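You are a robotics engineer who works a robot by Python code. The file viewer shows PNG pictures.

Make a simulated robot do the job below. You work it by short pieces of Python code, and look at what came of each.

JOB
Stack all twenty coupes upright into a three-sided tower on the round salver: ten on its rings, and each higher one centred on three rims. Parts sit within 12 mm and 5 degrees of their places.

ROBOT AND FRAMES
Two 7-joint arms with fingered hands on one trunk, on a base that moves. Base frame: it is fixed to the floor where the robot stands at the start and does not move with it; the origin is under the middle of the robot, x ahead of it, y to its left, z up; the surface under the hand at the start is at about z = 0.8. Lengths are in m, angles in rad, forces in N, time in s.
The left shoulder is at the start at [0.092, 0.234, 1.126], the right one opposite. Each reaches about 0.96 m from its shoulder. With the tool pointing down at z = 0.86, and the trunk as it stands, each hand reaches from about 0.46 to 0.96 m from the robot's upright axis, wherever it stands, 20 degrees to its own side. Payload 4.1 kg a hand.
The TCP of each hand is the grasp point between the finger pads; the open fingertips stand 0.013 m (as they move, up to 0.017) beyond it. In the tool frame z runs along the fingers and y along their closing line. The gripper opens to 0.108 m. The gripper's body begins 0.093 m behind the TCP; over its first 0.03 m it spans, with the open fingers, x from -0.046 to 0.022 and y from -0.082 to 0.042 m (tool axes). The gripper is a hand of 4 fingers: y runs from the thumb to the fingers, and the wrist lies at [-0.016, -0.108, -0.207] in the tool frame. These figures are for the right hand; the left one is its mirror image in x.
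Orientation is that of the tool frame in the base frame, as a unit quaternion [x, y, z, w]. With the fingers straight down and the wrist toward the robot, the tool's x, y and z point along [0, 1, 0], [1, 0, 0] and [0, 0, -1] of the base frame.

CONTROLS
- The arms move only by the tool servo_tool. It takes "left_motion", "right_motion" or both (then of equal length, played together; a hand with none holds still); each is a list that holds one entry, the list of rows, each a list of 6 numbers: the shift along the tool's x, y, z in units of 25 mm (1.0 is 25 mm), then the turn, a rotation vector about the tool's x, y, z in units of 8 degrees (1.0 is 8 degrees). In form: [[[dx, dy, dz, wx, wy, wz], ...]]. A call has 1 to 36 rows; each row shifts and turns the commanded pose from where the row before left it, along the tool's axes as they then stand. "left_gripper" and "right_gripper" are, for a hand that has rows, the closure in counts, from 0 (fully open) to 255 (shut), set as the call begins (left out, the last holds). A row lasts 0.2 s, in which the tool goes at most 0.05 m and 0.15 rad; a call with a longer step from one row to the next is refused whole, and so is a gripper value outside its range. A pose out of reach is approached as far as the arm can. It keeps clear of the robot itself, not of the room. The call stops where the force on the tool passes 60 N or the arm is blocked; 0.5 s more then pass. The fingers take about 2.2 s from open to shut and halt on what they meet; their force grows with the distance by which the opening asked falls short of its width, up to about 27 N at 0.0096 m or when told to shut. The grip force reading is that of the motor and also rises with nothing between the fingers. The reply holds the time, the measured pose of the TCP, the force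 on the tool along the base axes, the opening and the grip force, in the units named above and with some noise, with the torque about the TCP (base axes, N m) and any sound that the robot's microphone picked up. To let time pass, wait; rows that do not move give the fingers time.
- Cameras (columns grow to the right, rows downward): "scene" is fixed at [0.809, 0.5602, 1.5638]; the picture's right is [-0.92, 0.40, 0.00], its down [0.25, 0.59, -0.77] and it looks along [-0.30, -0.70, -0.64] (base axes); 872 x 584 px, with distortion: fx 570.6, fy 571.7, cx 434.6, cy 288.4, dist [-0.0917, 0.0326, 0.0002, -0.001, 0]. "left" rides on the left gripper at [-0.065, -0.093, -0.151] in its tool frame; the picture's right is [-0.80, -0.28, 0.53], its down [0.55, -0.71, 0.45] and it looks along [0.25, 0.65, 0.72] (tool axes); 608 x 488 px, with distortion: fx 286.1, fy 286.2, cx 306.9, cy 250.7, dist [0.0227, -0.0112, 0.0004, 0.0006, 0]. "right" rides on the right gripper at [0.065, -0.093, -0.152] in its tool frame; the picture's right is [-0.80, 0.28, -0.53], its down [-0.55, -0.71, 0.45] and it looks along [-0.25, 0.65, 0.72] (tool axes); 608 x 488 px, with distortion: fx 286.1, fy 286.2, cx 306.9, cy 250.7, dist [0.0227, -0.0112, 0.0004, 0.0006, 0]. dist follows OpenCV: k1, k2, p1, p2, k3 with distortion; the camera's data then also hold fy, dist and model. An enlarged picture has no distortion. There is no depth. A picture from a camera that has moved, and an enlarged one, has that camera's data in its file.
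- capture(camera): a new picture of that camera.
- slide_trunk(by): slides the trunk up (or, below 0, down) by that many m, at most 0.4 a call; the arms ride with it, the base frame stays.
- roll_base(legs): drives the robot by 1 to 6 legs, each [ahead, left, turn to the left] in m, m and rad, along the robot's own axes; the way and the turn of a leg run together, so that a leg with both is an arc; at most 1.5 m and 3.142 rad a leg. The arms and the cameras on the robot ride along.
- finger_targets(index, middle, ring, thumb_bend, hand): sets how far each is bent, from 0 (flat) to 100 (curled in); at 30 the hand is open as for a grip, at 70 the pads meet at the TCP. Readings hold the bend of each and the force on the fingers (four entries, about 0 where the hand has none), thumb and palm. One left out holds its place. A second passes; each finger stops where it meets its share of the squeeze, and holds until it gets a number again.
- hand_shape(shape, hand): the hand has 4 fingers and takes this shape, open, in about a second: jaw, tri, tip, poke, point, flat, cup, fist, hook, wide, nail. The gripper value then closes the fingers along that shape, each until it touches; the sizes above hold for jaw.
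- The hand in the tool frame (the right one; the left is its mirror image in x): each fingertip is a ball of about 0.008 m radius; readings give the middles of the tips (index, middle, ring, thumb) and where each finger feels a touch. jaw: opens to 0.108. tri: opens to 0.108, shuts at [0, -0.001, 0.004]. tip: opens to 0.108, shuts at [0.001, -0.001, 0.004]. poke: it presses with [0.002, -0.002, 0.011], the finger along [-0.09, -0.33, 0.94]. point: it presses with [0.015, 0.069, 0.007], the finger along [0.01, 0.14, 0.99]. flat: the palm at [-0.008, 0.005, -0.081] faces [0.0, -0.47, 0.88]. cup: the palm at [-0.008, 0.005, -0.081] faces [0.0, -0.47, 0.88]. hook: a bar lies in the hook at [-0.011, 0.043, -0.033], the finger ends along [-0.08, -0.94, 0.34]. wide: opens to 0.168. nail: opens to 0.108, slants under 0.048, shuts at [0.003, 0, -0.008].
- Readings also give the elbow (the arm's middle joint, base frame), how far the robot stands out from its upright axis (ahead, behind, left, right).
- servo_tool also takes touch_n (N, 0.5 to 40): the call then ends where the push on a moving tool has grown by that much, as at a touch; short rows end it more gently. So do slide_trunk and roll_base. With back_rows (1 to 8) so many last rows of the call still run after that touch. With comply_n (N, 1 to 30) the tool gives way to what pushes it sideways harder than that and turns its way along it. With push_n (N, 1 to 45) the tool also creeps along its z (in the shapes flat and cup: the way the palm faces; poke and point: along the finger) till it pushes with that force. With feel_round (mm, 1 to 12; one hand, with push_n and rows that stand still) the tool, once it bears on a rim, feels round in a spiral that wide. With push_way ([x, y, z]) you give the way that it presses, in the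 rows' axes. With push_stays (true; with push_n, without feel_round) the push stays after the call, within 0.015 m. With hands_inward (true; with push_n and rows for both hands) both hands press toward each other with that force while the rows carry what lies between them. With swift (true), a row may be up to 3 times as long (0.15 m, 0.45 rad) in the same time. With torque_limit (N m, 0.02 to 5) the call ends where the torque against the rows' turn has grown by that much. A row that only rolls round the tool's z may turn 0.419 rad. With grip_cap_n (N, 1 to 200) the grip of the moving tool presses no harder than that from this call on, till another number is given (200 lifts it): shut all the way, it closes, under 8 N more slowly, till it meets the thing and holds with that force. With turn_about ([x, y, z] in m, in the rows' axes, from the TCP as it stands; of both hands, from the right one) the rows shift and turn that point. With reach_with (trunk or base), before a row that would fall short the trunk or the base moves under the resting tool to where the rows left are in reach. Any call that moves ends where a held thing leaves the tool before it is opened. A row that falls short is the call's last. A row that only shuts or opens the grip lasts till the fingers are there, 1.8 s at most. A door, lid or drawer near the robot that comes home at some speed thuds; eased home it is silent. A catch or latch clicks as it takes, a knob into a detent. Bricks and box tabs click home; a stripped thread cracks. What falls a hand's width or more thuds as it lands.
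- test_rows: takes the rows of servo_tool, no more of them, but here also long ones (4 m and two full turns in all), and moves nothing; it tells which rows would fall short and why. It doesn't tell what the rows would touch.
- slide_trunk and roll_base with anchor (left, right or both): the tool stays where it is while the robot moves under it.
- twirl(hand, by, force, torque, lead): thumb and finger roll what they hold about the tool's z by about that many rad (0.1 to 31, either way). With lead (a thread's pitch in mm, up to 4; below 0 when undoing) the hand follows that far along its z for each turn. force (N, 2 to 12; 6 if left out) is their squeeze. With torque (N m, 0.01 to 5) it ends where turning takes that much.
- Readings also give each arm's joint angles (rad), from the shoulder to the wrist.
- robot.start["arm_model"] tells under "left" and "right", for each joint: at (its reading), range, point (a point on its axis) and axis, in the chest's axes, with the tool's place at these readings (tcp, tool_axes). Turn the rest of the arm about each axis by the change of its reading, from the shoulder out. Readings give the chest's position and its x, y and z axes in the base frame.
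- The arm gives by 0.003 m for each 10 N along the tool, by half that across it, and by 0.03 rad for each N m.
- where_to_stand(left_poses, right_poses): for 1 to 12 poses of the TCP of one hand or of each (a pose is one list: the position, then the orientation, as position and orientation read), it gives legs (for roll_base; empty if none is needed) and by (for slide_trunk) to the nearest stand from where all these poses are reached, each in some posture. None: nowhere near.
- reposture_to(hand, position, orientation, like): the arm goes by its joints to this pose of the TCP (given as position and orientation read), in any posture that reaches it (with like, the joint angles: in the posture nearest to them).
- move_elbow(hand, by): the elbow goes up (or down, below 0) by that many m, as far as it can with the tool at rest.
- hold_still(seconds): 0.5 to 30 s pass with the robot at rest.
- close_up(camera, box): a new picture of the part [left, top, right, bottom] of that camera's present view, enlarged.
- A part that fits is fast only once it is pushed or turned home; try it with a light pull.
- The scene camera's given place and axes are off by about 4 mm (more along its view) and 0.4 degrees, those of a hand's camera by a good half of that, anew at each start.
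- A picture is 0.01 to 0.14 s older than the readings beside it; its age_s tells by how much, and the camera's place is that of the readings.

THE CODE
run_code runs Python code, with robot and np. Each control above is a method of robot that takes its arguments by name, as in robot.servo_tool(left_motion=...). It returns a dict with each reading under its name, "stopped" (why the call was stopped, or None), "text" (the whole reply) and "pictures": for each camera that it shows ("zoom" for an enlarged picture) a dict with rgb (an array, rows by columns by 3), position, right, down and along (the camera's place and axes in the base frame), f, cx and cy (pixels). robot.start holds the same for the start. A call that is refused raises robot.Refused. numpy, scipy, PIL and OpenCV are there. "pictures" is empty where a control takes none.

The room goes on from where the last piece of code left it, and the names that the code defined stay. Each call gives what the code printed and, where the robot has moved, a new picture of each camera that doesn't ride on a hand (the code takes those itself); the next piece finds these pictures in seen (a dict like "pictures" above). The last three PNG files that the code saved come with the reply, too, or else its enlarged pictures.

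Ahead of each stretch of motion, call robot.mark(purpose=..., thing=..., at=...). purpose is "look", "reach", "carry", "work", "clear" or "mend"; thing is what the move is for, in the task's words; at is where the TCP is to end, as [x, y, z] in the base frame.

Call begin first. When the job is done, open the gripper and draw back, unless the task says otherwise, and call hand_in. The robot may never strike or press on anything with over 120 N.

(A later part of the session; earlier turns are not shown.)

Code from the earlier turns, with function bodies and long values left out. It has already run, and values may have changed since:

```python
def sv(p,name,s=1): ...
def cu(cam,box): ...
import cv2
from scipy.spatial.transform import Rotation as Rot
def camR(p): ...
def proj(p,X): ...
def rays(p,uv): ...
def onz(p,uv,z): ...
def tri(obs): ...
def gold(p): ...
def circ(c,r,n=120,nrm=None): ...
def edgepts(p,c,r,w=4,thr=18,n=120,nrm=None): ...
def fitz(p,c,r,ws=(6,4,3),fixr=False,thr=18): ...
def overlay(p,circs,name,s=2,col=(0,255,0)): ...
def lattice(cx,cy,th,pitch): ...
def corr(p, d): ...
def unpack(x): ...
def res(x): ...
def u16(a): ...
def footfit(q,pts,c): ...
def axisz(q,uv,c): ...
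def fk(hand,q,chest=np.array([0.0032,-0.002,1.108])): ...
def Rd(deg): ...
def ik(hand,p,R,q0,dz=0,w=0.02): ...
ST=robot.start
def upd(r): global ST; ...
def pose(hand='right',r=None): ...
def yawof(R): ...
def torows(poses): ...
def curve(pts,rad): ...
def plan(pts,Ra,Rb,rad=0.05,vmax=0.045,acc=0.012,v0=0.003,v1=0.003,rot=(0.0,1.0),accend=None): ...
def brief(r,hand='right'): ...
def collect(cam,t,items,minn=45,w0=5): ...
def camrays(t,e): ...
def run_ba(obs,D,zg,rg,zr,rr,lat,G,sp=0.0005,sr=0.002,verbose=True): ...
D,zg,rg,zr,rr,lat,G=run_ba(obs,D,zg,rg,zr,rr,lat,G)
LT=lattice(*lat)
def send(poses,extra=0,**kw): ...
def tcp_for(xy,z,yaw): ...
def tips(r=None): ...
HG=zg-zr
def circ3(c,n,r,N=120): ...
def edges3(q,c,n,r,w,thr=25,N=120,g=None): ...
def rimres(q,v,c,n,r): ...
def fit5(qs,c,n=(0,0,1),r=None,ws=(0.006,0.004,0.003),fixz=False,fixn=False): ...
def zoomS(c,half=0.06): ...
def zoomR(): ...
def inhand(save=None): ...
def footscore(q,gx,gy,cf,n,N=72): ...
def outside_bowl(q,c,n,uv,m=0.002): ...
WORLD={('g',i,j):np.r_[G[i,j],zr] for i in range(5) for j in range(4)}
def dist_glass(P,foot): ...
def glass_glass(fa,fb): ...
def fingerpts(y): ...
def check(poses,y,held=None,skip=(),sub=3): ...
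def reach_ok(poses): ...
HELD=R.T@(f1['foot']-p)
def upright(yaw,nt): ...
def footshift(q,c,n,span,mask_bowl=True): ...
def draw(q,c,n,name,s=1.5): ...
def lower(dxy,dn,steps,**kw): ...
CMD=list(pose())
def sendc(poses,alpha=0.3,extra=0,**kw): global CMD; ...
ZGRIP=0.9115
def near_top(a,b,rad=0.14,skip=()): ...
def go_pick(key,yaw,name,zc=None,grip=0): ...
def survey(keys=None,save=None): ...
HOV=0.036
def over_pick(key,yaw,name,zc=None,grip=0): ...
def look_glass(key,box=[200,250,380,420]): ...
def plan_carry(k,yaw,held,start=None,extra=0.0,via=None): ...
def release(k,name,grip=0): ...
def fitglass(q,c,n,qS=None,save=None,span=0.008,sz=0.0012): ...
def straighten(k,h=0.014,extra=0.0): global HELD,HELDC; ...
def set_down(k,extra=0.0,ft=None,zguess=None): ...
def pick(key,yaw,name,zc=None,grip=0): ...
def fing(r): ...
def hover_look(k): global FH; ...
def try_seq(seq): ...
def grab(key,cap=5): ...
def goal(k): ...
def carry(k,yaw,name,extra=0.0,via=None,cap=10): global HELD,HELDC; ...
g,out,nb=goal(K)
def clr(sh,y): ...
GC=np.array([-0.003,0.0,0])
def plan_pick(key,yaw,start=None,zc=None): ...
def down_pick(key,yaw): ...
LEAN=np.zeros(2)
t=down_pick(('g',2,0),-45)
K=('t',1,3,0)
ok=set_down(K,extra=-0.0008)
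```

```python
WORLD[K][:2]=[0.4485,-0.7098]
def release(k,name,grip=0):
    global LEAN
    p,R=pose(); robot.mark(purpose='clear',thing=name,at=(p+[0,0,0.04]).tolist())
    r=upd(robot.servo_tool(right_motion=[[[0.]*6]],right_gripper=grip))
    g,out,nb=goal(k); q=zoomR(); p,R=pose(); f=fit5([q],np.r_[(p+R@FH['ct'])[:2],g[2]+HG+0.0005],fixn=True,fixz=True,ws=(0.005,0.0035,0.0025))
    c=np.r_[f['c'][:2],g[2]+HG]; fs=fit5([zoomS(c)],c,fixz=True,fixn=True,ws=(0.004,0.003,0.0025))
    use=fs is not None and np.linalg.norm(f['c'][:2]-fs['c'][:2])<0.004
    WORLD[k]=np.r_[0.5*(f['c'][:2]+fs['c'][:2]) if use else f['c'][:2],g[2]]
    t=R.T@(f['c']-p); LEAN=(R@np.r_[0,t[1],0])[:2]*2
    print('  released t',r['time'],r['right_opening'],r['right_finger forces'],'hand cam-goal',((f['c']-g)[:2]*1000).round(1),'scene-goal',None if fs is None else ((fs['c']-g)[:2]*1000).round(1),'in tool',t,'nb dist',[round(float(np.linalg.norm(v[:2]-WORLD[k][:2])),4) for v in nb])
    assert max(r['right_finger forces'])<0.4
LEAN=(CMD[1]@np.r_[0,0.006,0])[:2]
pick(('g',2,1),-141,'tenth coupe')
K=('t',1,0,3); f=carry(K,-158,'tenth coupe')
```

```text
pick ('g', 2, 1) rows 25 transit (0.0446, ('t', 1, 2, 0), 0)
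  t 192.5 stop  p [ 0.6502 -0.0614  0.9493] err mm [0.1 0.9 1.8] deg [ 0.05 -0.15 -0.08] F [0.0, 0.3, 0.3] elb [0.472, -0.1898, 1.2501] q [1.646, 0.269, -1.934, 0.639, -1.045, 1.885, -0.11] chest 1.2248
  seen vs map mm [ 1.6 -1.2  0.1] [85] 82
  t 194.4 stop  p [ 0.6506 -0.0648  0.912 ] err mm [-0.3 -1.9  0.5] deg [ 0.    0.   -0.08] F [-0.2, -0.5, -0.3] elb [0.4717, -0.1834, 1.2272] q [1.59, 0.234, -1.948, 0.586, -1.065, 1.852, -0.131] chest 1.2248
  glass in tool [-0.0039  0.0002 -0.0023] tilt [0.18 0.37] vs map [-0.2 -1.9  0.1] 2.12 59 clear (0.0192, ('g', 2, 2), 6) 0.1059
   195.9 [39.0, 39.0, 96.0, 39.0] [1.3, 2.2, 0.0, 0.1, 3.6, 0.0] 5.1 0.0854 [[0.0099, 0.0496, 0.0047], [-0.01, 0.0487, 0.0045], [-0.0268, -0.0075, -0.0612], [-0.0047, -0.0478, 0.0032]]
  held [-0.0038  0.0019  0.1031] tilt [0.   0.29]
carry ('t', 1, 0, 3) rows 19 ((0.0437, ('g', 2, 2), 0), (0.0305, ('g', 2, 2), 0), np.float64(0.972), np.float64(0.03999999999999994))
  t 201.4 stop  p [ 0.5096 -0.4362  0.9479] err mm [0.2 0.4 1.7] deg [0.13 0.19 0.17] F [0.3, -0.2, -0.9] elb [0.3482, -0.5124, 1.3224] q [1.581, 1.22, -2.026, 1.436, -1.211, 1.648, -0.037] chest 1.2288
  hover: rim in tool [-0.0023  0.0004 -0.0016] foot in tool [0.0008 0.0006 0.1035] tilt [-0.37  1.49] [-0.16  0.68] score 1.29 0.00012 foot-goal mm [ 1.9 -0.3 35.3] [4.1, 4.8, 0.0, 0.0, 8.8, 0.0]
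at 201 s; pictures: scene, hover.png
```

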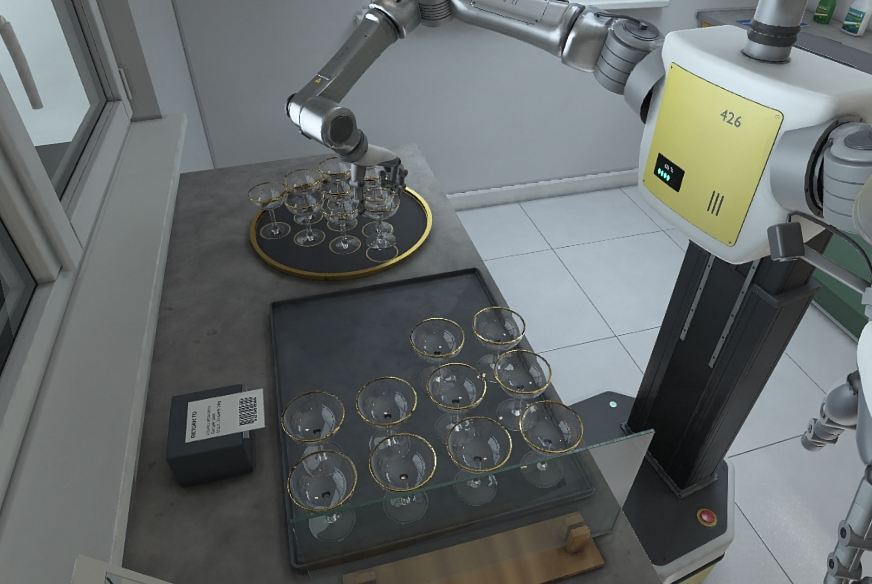

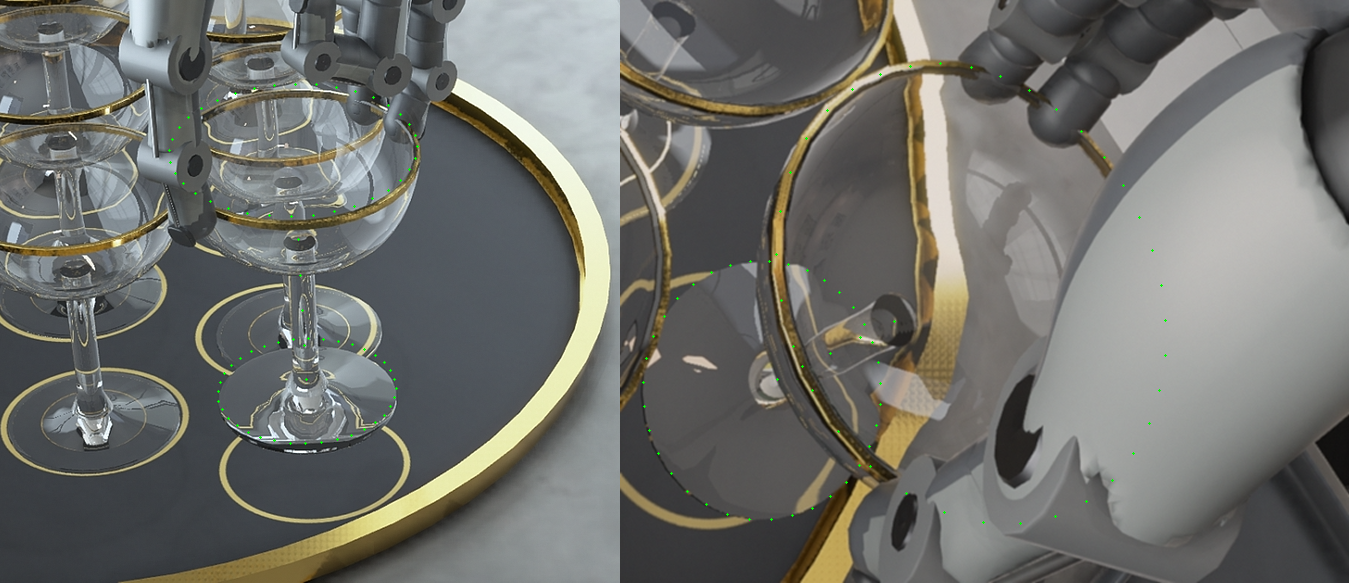

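```python
ok=set_down(K,ft=[-0.0008,0.0010,0.1045])
if ok: release(K,'tenth coupe')
```

```text
clear ((0.0084, ('t', 1, 1, 2), 5), (0.004, ('t', 1, 1, 2), 7)) expect z 0.9136
  t 204.2 stop stopped in row 12 (right hand): the force on the tool changed by as mu p [ 0.5098 -0.4394  0.9142] err mm [ 0.7 -0.1  7.1] deg [0.07 0.14 0.22] F [0.2, 0.9, -2.0] elb [0.3514, -0.5088, 1.3048] q [1.513, 1.194, -2.021, 1.396, -1.211, 1.6, -0.066] chest 1.2287
  down: rim-goal mm [1.7 0. ] [47] 44 [3.9, 4.5, 0.0, 0.0, 8.9, 0.0] z-expect mm 0.6
  ok True
  released t 205.7 0.1061 [0.0, 0.0, 0.0, 0.0, 0.0, 0.0] hand cam-goal [2.  0.2] scene-goal [0.3 1.5] in tool [-0.0031 -0.0006 -0.0002] nb dist [0.0928, 0.0933]
at 206 s; pictures: scene, down.png
```

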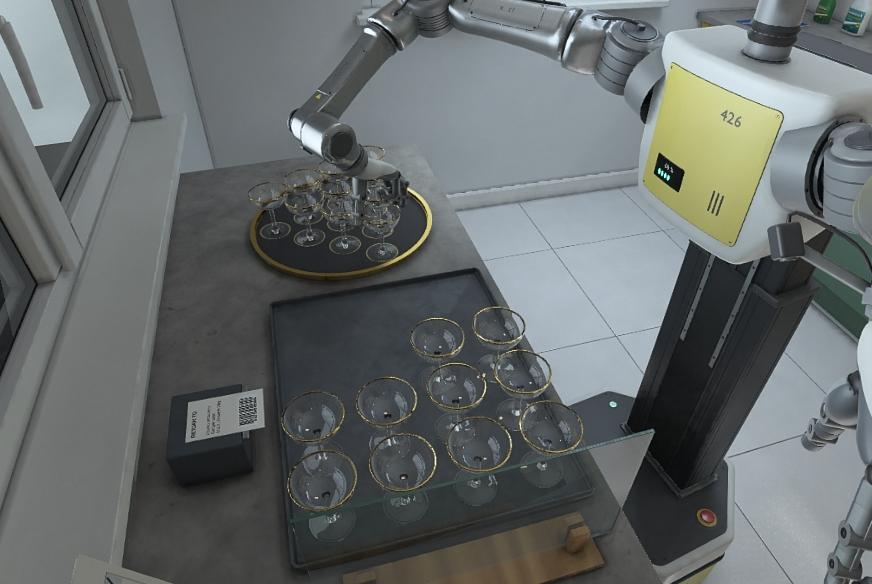

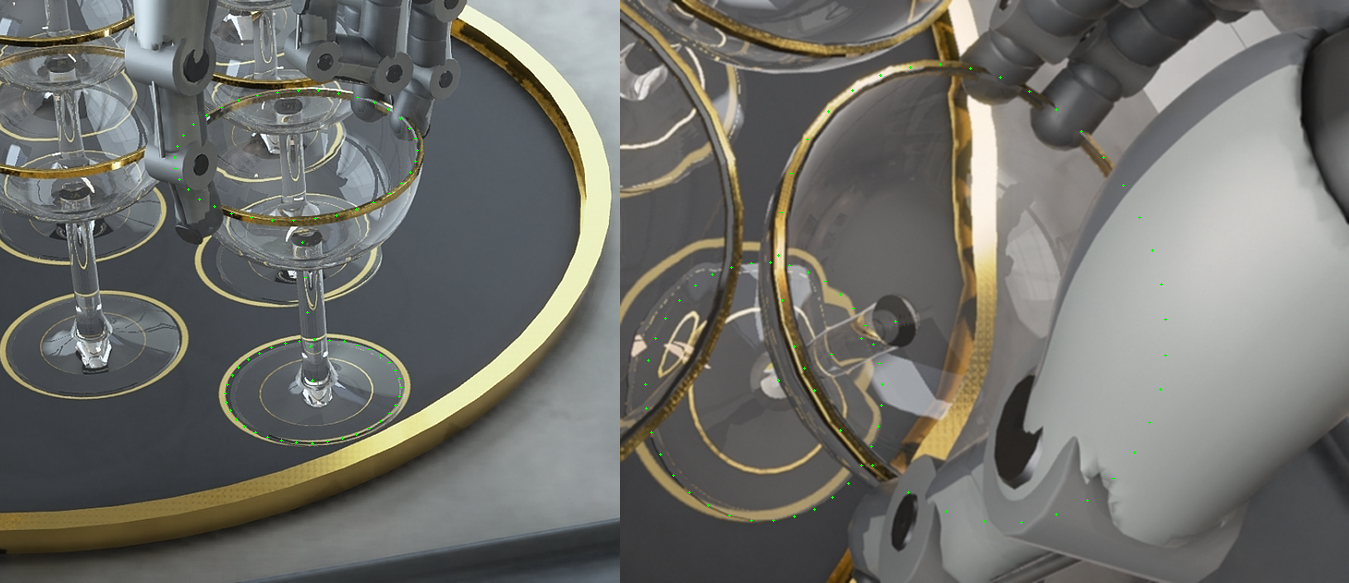

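```python
pick(('g',2,2),-138,'eleventh coupe'); survey()
def tower_view(name='a.png',c=(0.556,-0.589,0.88),half=0.13,s=1.7,dots=True):
    qS=zoomS(np.array(c),half); im=cv2.resize(qS['rgb'],None,fx=s,fy=s,interpolation=cv2.INTER_CUBIC).copy()
    if dots:
      for k in [k for k in WORLD if k[0]=='t']:
        for u in (proj(qS,circ3(WORLD[k]+[0,0,HG],[0,0,1],rg,36))+.5)*s-.5: cv2.circle(im,(int(round(u[0])),int(round(u[1]))),1,(0,255,0),-1)
    sv(im,name)
tower_view()
for k in WORLD:
    if k[0]=='t': print(k,((WORLD[k][:2]-LT[k[2:]])*1000).round(1))
```

```text
pick ('g', 2, 2) rows 18 transit (0.0441, ('t', 1, 0, 3), 0)
  t 210.5 stop  p [ 0.5471 -0.0478  0.9456] err mm [ 1.7 -0.1 -1.9] deg [-0.05 -0.1  -0.05] F [0.3, 0.4, -0.8] elb [0.471, -0.2405, 1.284] q [1.67, 0.414, -1.859, 1.194, -1.056, 1.723, 0.23] chest 1.2316
  seen vs map mm [ 0.8 -0.6  0.1] [81] 81
  t 212.4 stop  p [ 0.5458 -0.0489  0.9102] err mm [-0.  -0.9 -1.3] deg [-0.15 -0.06 -0.16] F [0.2, 0.3, 0.1] elb [0.4739, -0.2333, 1.2632] q [1.621, 0.387, -1.876, 1.166, -1.084, 1.686, 0.225] chest 1.2316
  glass in tool [-0.003  -0.0003 -0.0029] tilt [0.11 0.16] vs map [ 0.6 -1.  -1.1] 2.07 61 clear (0.0158, ('g', 1, 2), 6) 0.1061
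   214.3 [33.0, 39.0, 98.0, 40.0] [0.1, 3.2, 0.0, 0.0, 3.2, 0.0] 5.2 0.0876 [[0.0086, 0.0563, 0.0047], [-0.0088, 0.0503, 0.0037], [-0.0268, -0.0071, -0.0648], [-0.0044, -0.0474, 0.0032]]
('t', 1, 0, 1) (array([ 0.6429, -0.5616,  0.9142]), array([-0.2,  0.2]), [94], 46)
('t', 1, 1, 0) (array([ 0.6244, -0.6528,  0.9142]), array([-0.1, -1.6]), [72], 59)
('t', 1, 1, 1) (array([ 0.5558, -0.5902,  0.9142]), array([-0.1, -0.1]), [77], 62)
('t', 1, 2, 0) (array([ 0.5351, -0.6813,  0.9142]), array([-0.4, -1.3]), [79], 53)
('t', 1, 0, 0) (array([ 0.7126, -0.6221,  0.9142]), array([-0.3,  0.1]), [93], 48)
('t', 1, 0, 2) (array([ 0.5769, -0.498 ,  0.9142]), array([0.5, 0.8]), [64], 27)
('t', 1, 1, 2) None
('t', 1, 2, 1) (array([ 0.4645, -0.6193,  0.9142]), array([-0.5, -1.7]), [26], 26)
('t', 1, 3, 0) (array([ 0.4469, -0.7098,  0.9142]), array([-1.6,  0. ]), [39], 17)
('t', 1, 0, 3) (array([ 0.5077, -0.4357,  0.9142]), array([-0.5,  0.1]), [15], 14)
('t', 1, 0, 1) [-1.4 -1.1]
('t', 1, 1, 0) [-1.  -0.7]
('t', 1, 1, 1) [-1.3 -1. ]
('t', 1, 2, 0) [-2.6 -1. ]
('t', 1, 0, 0) [ 0.1 -0.1]
('t', 1, 0, 2) [0.2 0.5]
('t', 1, 1, 2) [-4.8  1.8]
('t', 1, 2, 1) [-4.9 -0. ]
('t', 1, 3, 0) [-2.3 -2.4]
('t', 1, 0, 3) [0.3 2.1]
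at 214 s; pictures: scene, a.png
```

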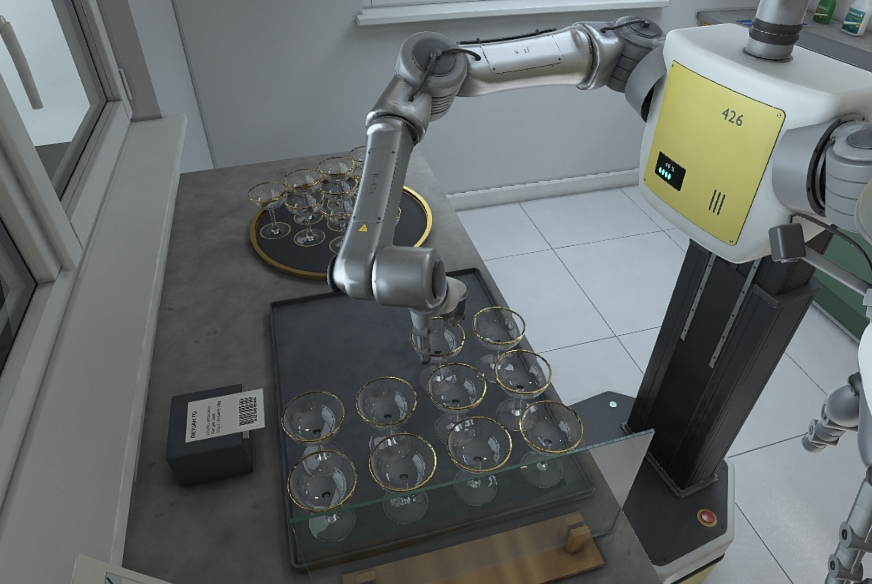

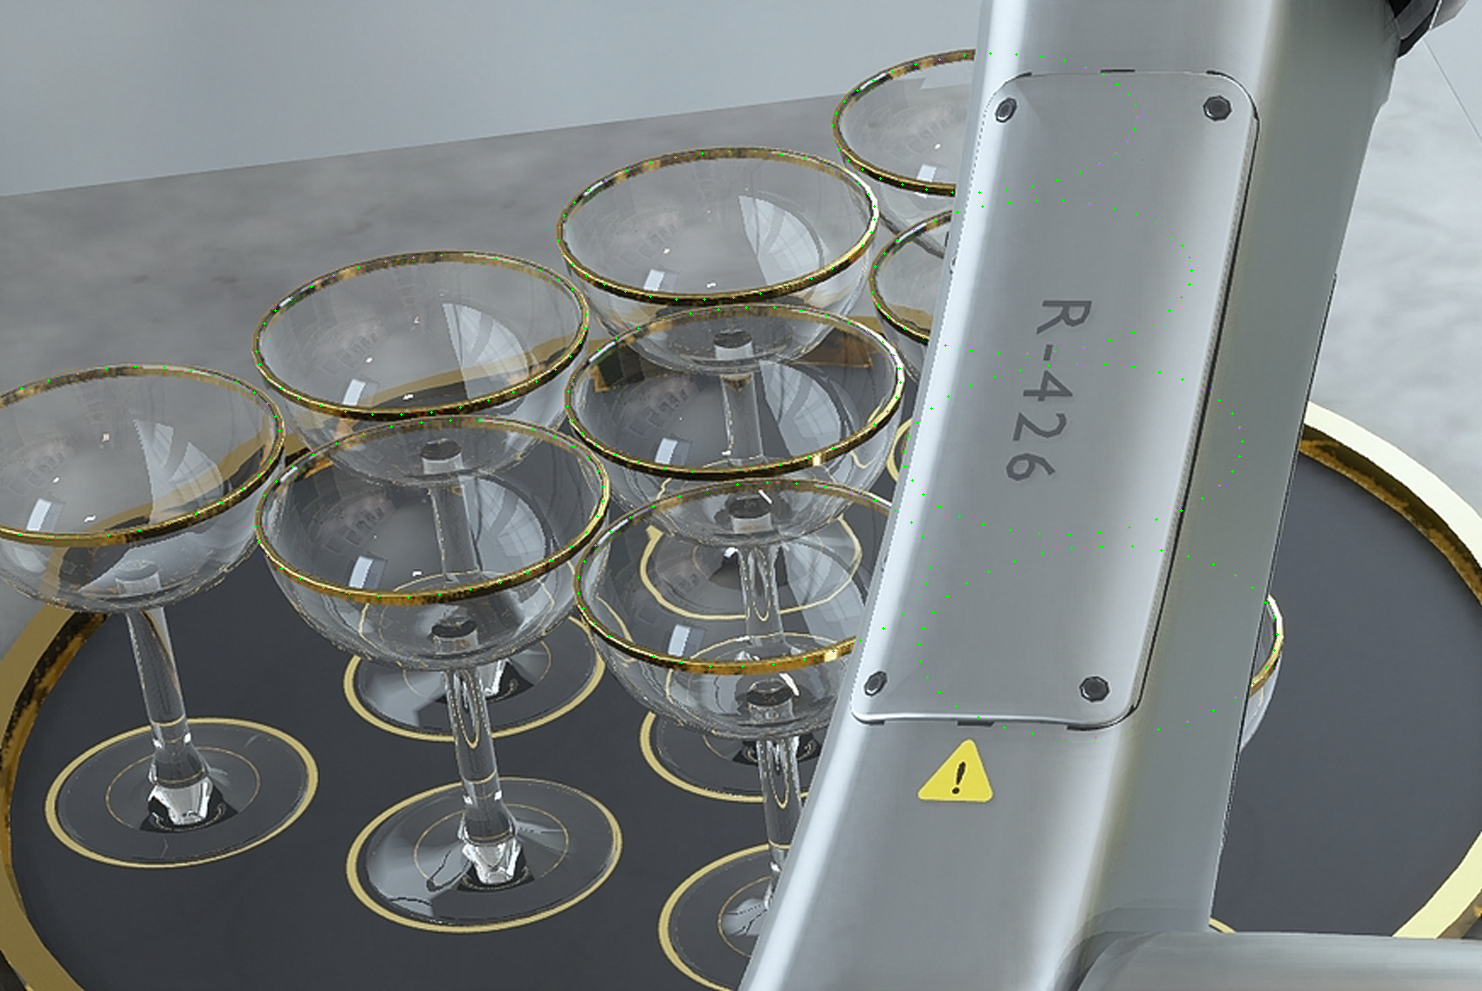

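```python
def even(force=False):
    ff=ST['right_finger forces']; tp=np.array(ST['right_fingertips'])
    if force or tp[0,1]-tp[1,1]>0.0028 and ff[0]<0.3*ff[1]+0.2:
        r=upd(robot.finger_targets(index=38,hand='right')); fing(r)
        r=upd(robot.servo_tool(right_motion=[[[0.]*6]],right_gripper=255,grip_cap_n=10)); fing(r)
even()
tp=np.array(ST['right_fingertips']); assert tp[0,1]-tp[1,1]<0.003
K=('t',2,0,1); print(goal(K)[0]); f=carry(K,-100,'eleventh coupe')
```

```text
215.3 [32.0, 39.0, 100.0, 40.0] [0.0, 3.4, 0.1, 0.1, 3.3, 0.0] 3.5 0.0924 [[0.0091, 0.0588, 0.0037], [-0.0095, 0.0484, 0.004], [-0.0283, -0.0054, -0.0675], [-0.0044, -0.0474, 0.0032]]
   216.0 [37.0, 38.0, 95.0, 39.0] [0.0, 0.5, 0.0, 0.0, 0.5, 0.0] 0.0 0.0849 [[0.0092, 0.0527, 0.0034], [-0.0094, 0.0504, 0.0048], [-0.0267, -0.0079, -0.0597], [-0.0051, -0.0494, 0.0034]]
[ 0.5918 -0.5502  0.9148]
  held [-0.0033  0.0013  0.1024] tilt [0.19 0.18]
carry ('t', 2, 0, 1) rows 24 ((0.1147, ('g', 2, 3), 0), (0.0359, ('g', 2, 3), 0), np.float64(1.071), 0.09)
  t 222.6 stop  p [ 0.5953 -0.5503  1.0507] err mm [ 0.  -0.8 -0.4] deg [0.24 0.09 0.13] F [0.3, 0.2, -0.4] elb [0.2979, -0.5248, 1.3894] q [1.838, 1.356, -2.1, 1.393, -1.674, 1.508, -1.087] chest 1.2289
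  hover: rim in tool [-0.0015  0.0026 -0.0033] foot in tool [-0.0003  0.0026  0.1019] tilt [-0.55 -0.1 ] [-0.31  0.04] score 1.43 0.0001 foot-goal mm [ 2.6 -2.2 34.1] [4.6, 4.6, 0.0, 0.1, 8.8, 0.0]
at 223 s; pictures: scene, hover.png
```

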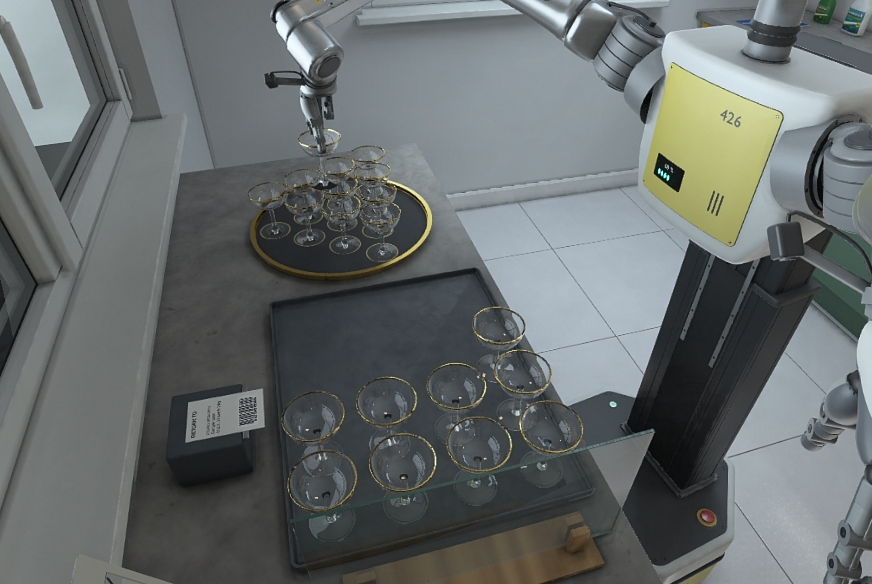

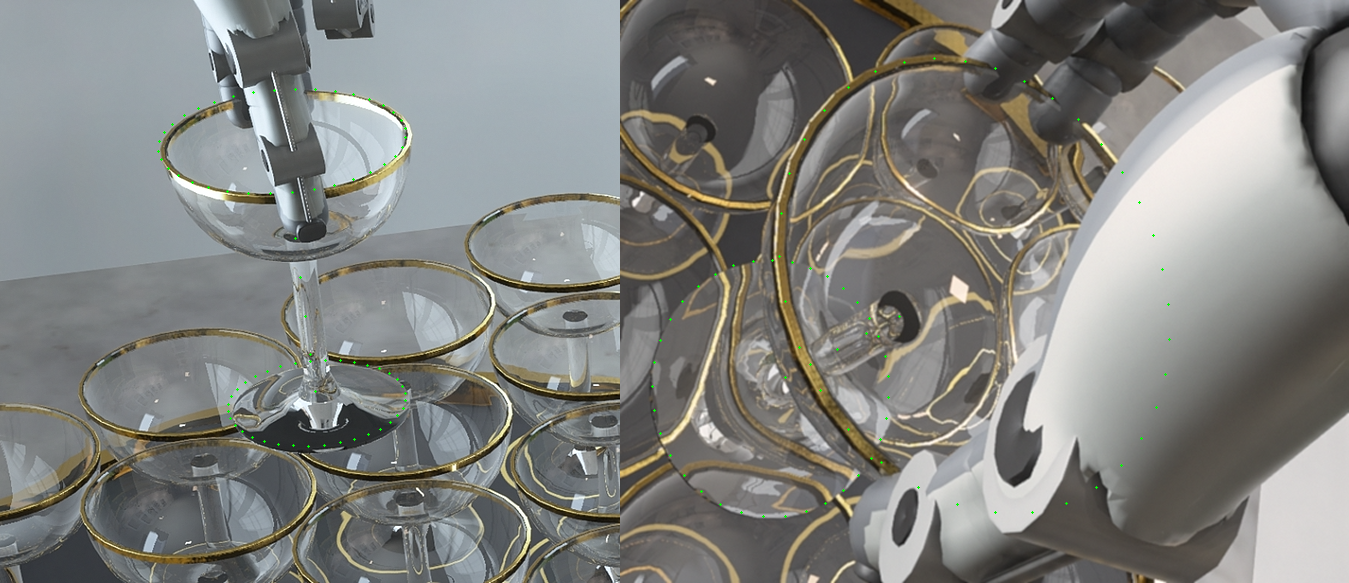

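```python
def set_down(k,extra=0.0,ft=None,zguess=None,bias=(-0.001,0,0.001)):
    g,out,nb=goal(k); g=g+np.r_[out*extra,0]; p,R=CMD; f=FH
    ft=f['ft']+np.array(bias) if ft is None else np.array(ft)
    n=R@f['nt']; dn=np.cross(n,[0,0,1.])*0.8
    if np.linalg.norm(dn)<np.radians(0.25): dn*=0
    Rt=Rot.from_rotvec(dn).as_matrix()@R
    ftz=0.5*(ft[2]+HELD[2]); tgt=g-Rt@np.r_[ft[:2],ftz]
    if zguess: tgt[2]=zguess
    z1=tgt[2]+0.003; n1=max(1,int(np.ceil((p[2]-z1)/0.005))); pl=[(p,R)]
    for i in range(1,n1+1):
        u=min(1,i/max(1,n1-1)); pl.append((np.r_[p[:2]+(tgt-p)[:2]*u,p[2]+(z1-p[2])*i/n1],Rot.from_rotvec(dn*min(1,i/min(3,n1))).as_matrix()@R))
    for i in range(1,12): pl.append((np.r_[tgt[:2],z1-0.0008*i],Rt))
    same=[kk for kk in WORLD if kk[0]=='t' and kk[1]<k[1]]
    print('  clear',check(pl[:n1+2],0.05,np.r_[ft[:2],ftz],sub=1,skip=same),'expect z',round(tgt[2],4))
    r=sendc(pl,touch_n=1.5)
    p,R=pose(); q=zoomR(); f=fit5([q],np.r_[(p+R@f['ct'])[:2],g[2]+HG+0.0005],fixz=True,fixn=True,ws=(0.004,0.003,0.0025))
    print('  down: rim-goal mm',((f['c']-g)[:2]*1000).round(1),f['N'],f['inl'],r['right_finger forces'],'z-expect mm',round((p[2]-tgt[2])*1000,1))
    qS=zoomS(f['c']-[0,0,0.07],0.1); a=draw(qS,f['c'],f['n'],None,1.0); b=draw(q,f['c'],f['n'],None,583/486)
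    sv(np.concatenate([a[:583,130:750],b[:583]],1),'down.png')
    ok=bool(r['stopped']) and 'as was asked' in r['stopped'] and abs(p[2]-tgt[2])<0.003 and np.linalg.norm((f['c']-g)[:2])<0.004
    print('  ok',ok); return ok
ok=set_down(K)
```

```text
clear ((9, None), (9, None)) expect z 1.0174
  t 224.9 stop stopped in row 9 (right hand): the force on the tool changed by as muc p [ 0.5955 -0.5468  1.0198] err mm [1.1 1.3 8.2] deg [-0.31 -0.05 -0.02] F [-0.7, -0.1, 0.4] elb [0.3125, -0.5238, 1.376] q [1.784, 1.33, -2.1, 1.398, -1.686, 1.471, -1.044] chest 1.2289
  down: rim-goal mm [ 0.6 -0.5] [54] 44 [4.6, 4.7, 0.0, 0.1, 8.4, 0.1] z-expect mm 2.4
  ok True
at 225 s; pictures: scene, down.png
```

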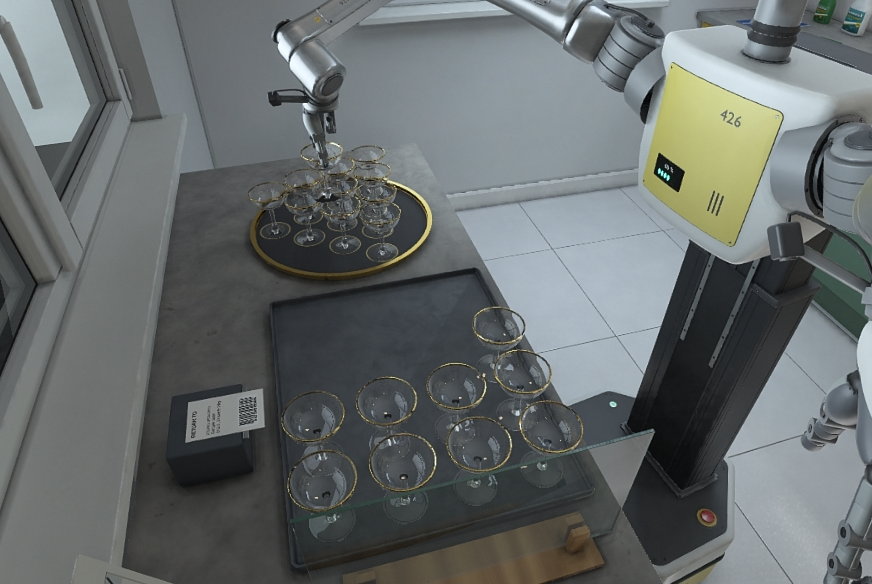

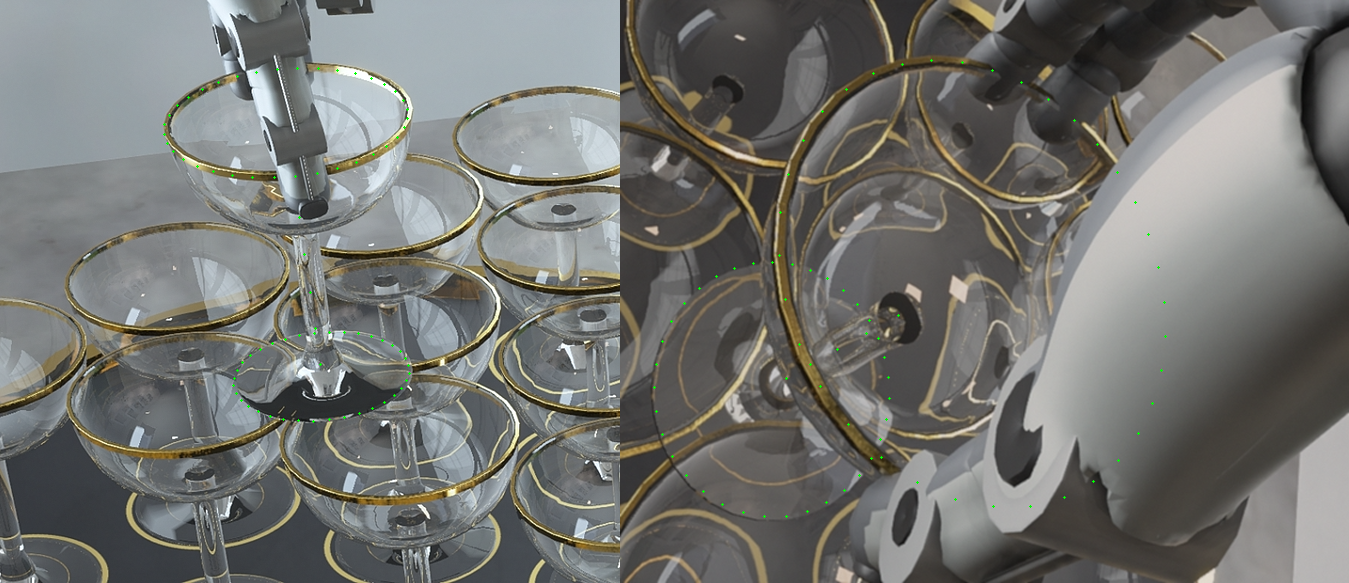

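```python
r=upd(robot.hold_still(seconds=0.5)); print(r['right_mean force'],r['right_position'])
```

```text
[0.22, -0.56, 0.36] [0.5955, -0.5467, 1.0199]
at 225 s; pictures: scene
```

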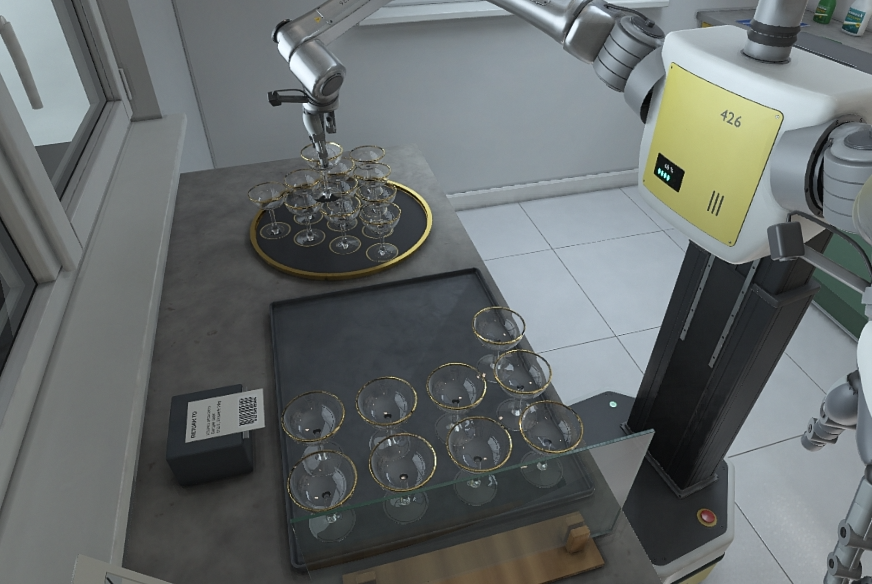

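```python
HSTEP=0.107
release(K,'eleventh coupe')
tower_view(c=(0.57,-0.57,0.93),half=0.14)
```

```text
released t 227.0 0.1078 [0.1, 0.0, 0.0, 0.1, 0.0, 0.0] hand cam-goal [1.1 0.5] scene-goal [-0.2  0.4] in tool [-0.0021  0.0035 -0.0019] nb dist []
at 227 s; pictures: scene, a.png
```

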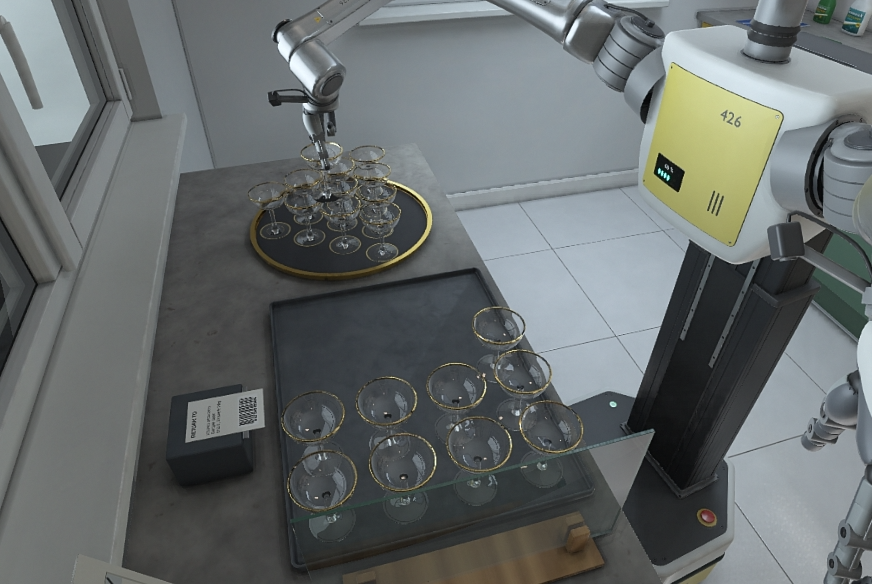

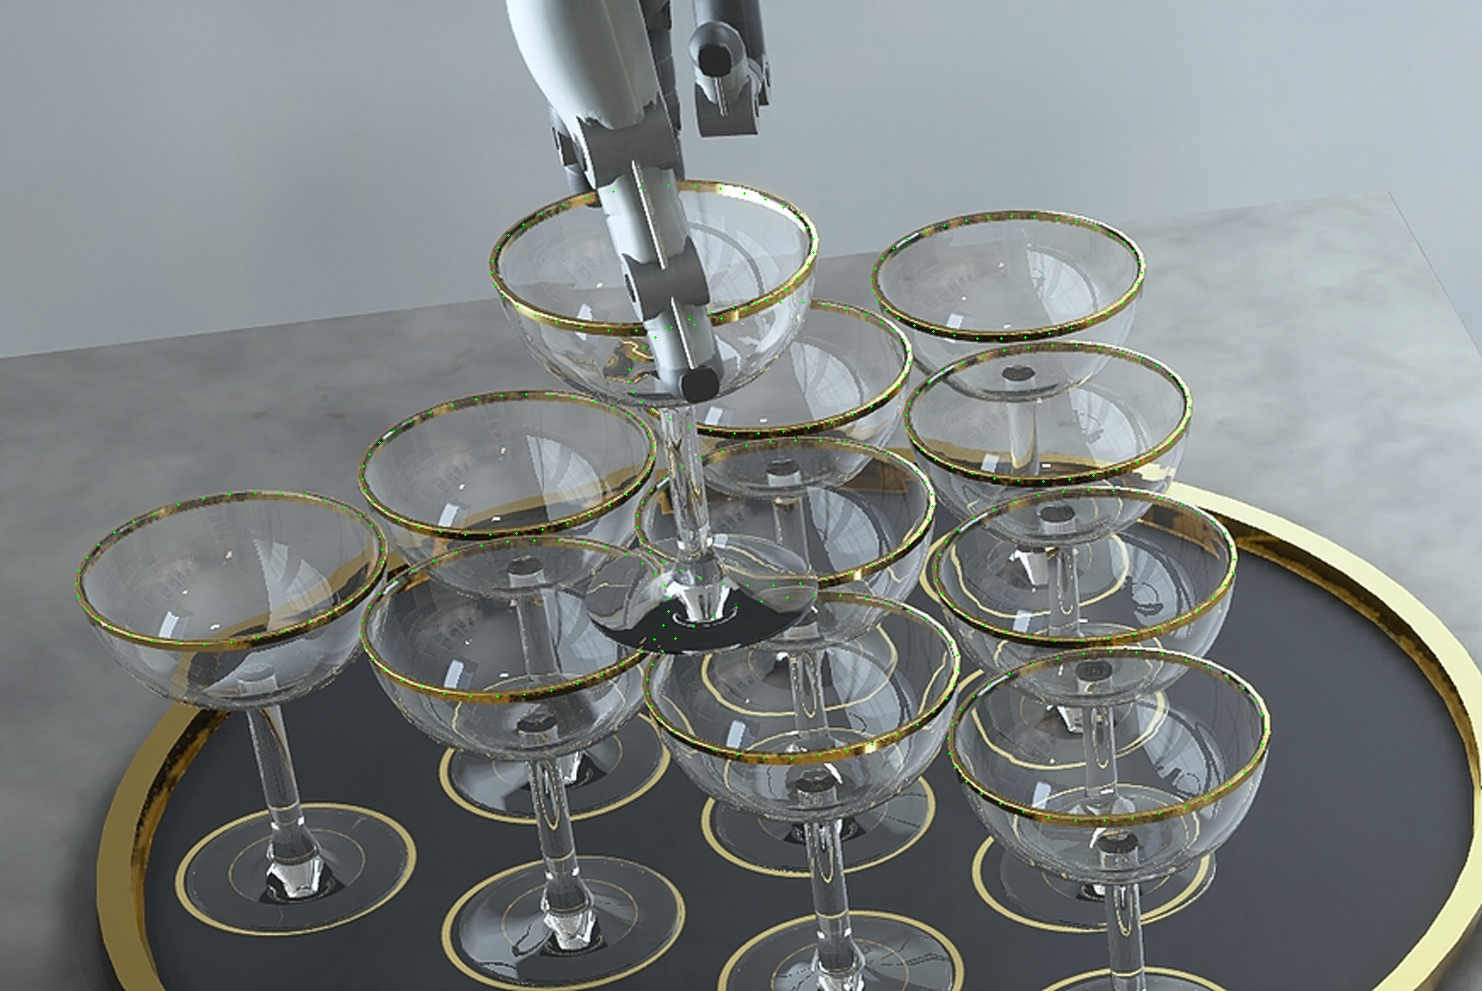

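```python
def fetch(key,pyaw,k,yaw,name,via=None,zc=None):
    pick(key,pyaw,name,zc=zc); even()
    tp=np.array(ST['right_fingertips']); assert tp[0,1]-tp[1,1]<0.0035
    return carry(k,yaw,name,via=via)
K=('t',2,1,0); f=fetch(('g',2,3),-62,K,-52,'twelfth coupe',via=(0.48,-0.6))
```

```text
pick ('g', 2, 3) rows 22 transit (0.0316, ('t', 2, 0, 1), 1)
  t 232.2 stop  p [ 0.4405 -0.0285  0.9503] err mm [-0.8  1.   2.8] deg [ 0.03 -0.11  0.02] F [-0.2, 0.6, 0.1] elb [0.46, -0.1966, 1.3539] q [1.861, 0.368, -1.836, 1.897, -1.597, 1.588, -0.22] chest 1.2279
  seen vs map mm [ 1.9 -1.  -0.3] [79] 77
  t 234.3 stop  p [ 0.442  -0.0307  0.9121] err mm [-0.2 -0.7  0.6] deg [0.   0.   0.02] F [-0.1, -0.6, -0.4] elb [0.4669, -0.19, 1.3265] q [1.803, 0.33, -1.878, 1.862, -1.653, 1.562, -0.201] chest 1.2279
  glass in tool [-0.0027 -0.0009 -0.0021] tilt [-0.02  0.43] vs map [ 0.6 -0.3  0. ] 1.48 66 clear (0.0162, ('g', 1, 3), 6) 0.1078
   235.8 [42.0, 39.0, 95.0, 36.0] [0.7, 0.0, 0.0, 0.1, 0.4, 0.0] 1.1 0.0861 [[0.009, 0.0449, 0.0034], [-0.0096, 0.0493, 0.0049], [-0.0276, -0.0081, -0.0599], [-0.0064, -0.0528, 0.0027]]
  held [-0.0026 -0.0003  0.1033] tilt [-0.05  0.3 ]
carry ('t', 2, 1, 0) rows 28 ((0.0494, ('t', 2, 0, 1), 13), (0.0399, ('t', 2, 0, 1), 18), np.float64(1.073), 0.09)
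  t 243.3 stop  p [ 0.575  -0.641   1.0526] err mm [ 1.4  1.  -0.7] deg [0.11 0.04 0.07] F [0.5, -0.4, -1.1] elb [0.1811, -0.5879, 1.373] q [1.801, 1.714, -2.053, 1.499, -1.813, 0.967, -1.977] chest 1.2304
  hover: rim in tool [-0.0023 -0.0007 -0.0017] foot in tool [ 0.0008 -0.0015  0.1034] tilt [-1.01 -1.46] [-0.3  -0.25] score 0.94 0.00011 foot-goal mm [ 2.7  1.3 33.1] [4.7, 4.3, 0.0, 0.0, 8.8, 0.0]
at 243 s; pictures: scene, hover.png
```

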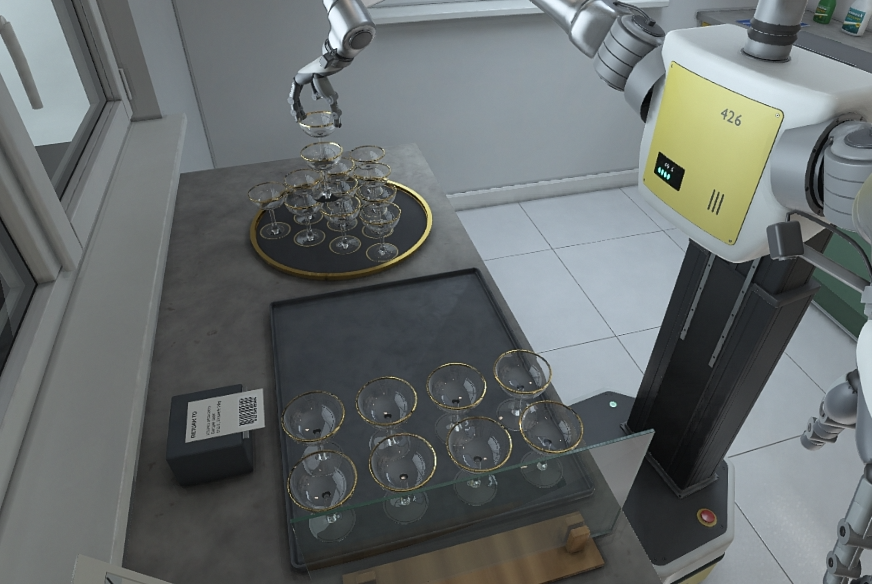

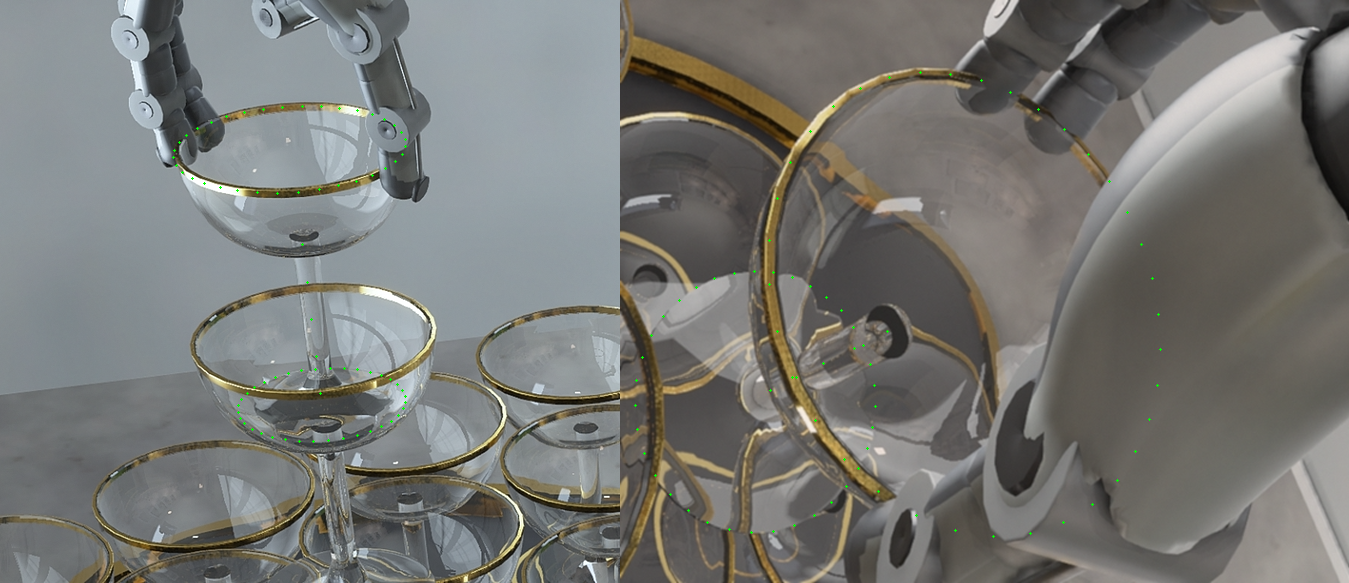

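```python
ok=set_down(K)
if ok:
    release(K,'twelfth coupe')
    s0=(np.r_[CMD[0][:2],1.09],-52)
    for key,yaws in (((1,0),(-55,-45,-35)),((1,1),(-141,-53)),((0,0),(-20,-8,10,25,35)),((0,1),(-40,-8,25,35)),((0,2),(-141,-40,35)),((0,3),(-141,-40,35))):
        for y in yaws: print(key,y,try_seq([s0,(np.r_[G[key],0.99],y),(np.r_[G[key],0.911],y)])[1][:130])
```

```text
clear ((0.0235, ('t', 2, 0, 1), 6), (0.0047, ('t', 2, 0, 1), 7)) expect z 1.0199
  t 246.2 stop stopped in row 12 (right hand): the force on the tool changed by as mu p [ 0.5741 -0.6408  1.022 ] err mm [-0.5 -1.3  7.9] deg [-0.02 -0.13 -0.1 ] F [0.6, -0.2, -0.5] elb [0.1929, -0.5861, 1.368] q [1.744, 1.679, -2.063, 1.513, -1.866, 0.929, -1.902] chest 1.2305
  down: rim-goal mm [ 0.5 -0. ] [55] 41 [4.4, 4.3, 0.0, 0.0, 8.7, 0.0] z-expect mm 2.1
  ok True
  released t 247.9 0.1047 [0.0, 0.1, 0.1, 0.0, 0.0, 0.0] hand cam-goal [ 0.6 -1.2] scene-goal [-2.  -1.3] in tool [-0.0018 -0.0003  0.0002] nb dist [0.0943]
(1, 0) -55 every row is in reach
(1, 0) -45 every row is in reach
(1, 0) -35 every row is in reach
(1, 1) -141 right hand would fall short: row 8, 9 (row 8: joint 3, 6 at its end (1 is at the shoulder); short by 0.034 m and 0.07 rad; no clea
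(1, 1) -53 every row is in reach
(0, 0) -20 every row is in reach
(0, 0) -8 every row is in reach
(0, 0) 10 every row is in reach
(0, 0) 25 every row is in reach
(0, 0) 35 right hand would fall short: row 11 (row 11: joint 7 at its end (1 is at the shoulder); short by 0.063 m and 0.017 rad; another po
(0, 1) -40 every row is in reach
(0, 1) -8 every row is in reach
(0, 1) 25 every row is in reach
(0, 1) 35 every row is in reach
(0, 2) -141 right hand would fall short: row 10, 11 (row 10: joint 3, 6 at its end (1 is at the shoulder); short by 0.024 m and 0.035 rad; no 
(0, 2) -40 every row is in reach
(0, 2) 35 every row is in reach
(0, 3) -141 every row is in reach
(0, 3) -40 every row is in reach
(0, 3) 35 every row is in reach
at 248 s; pictures: scene, down.png
```

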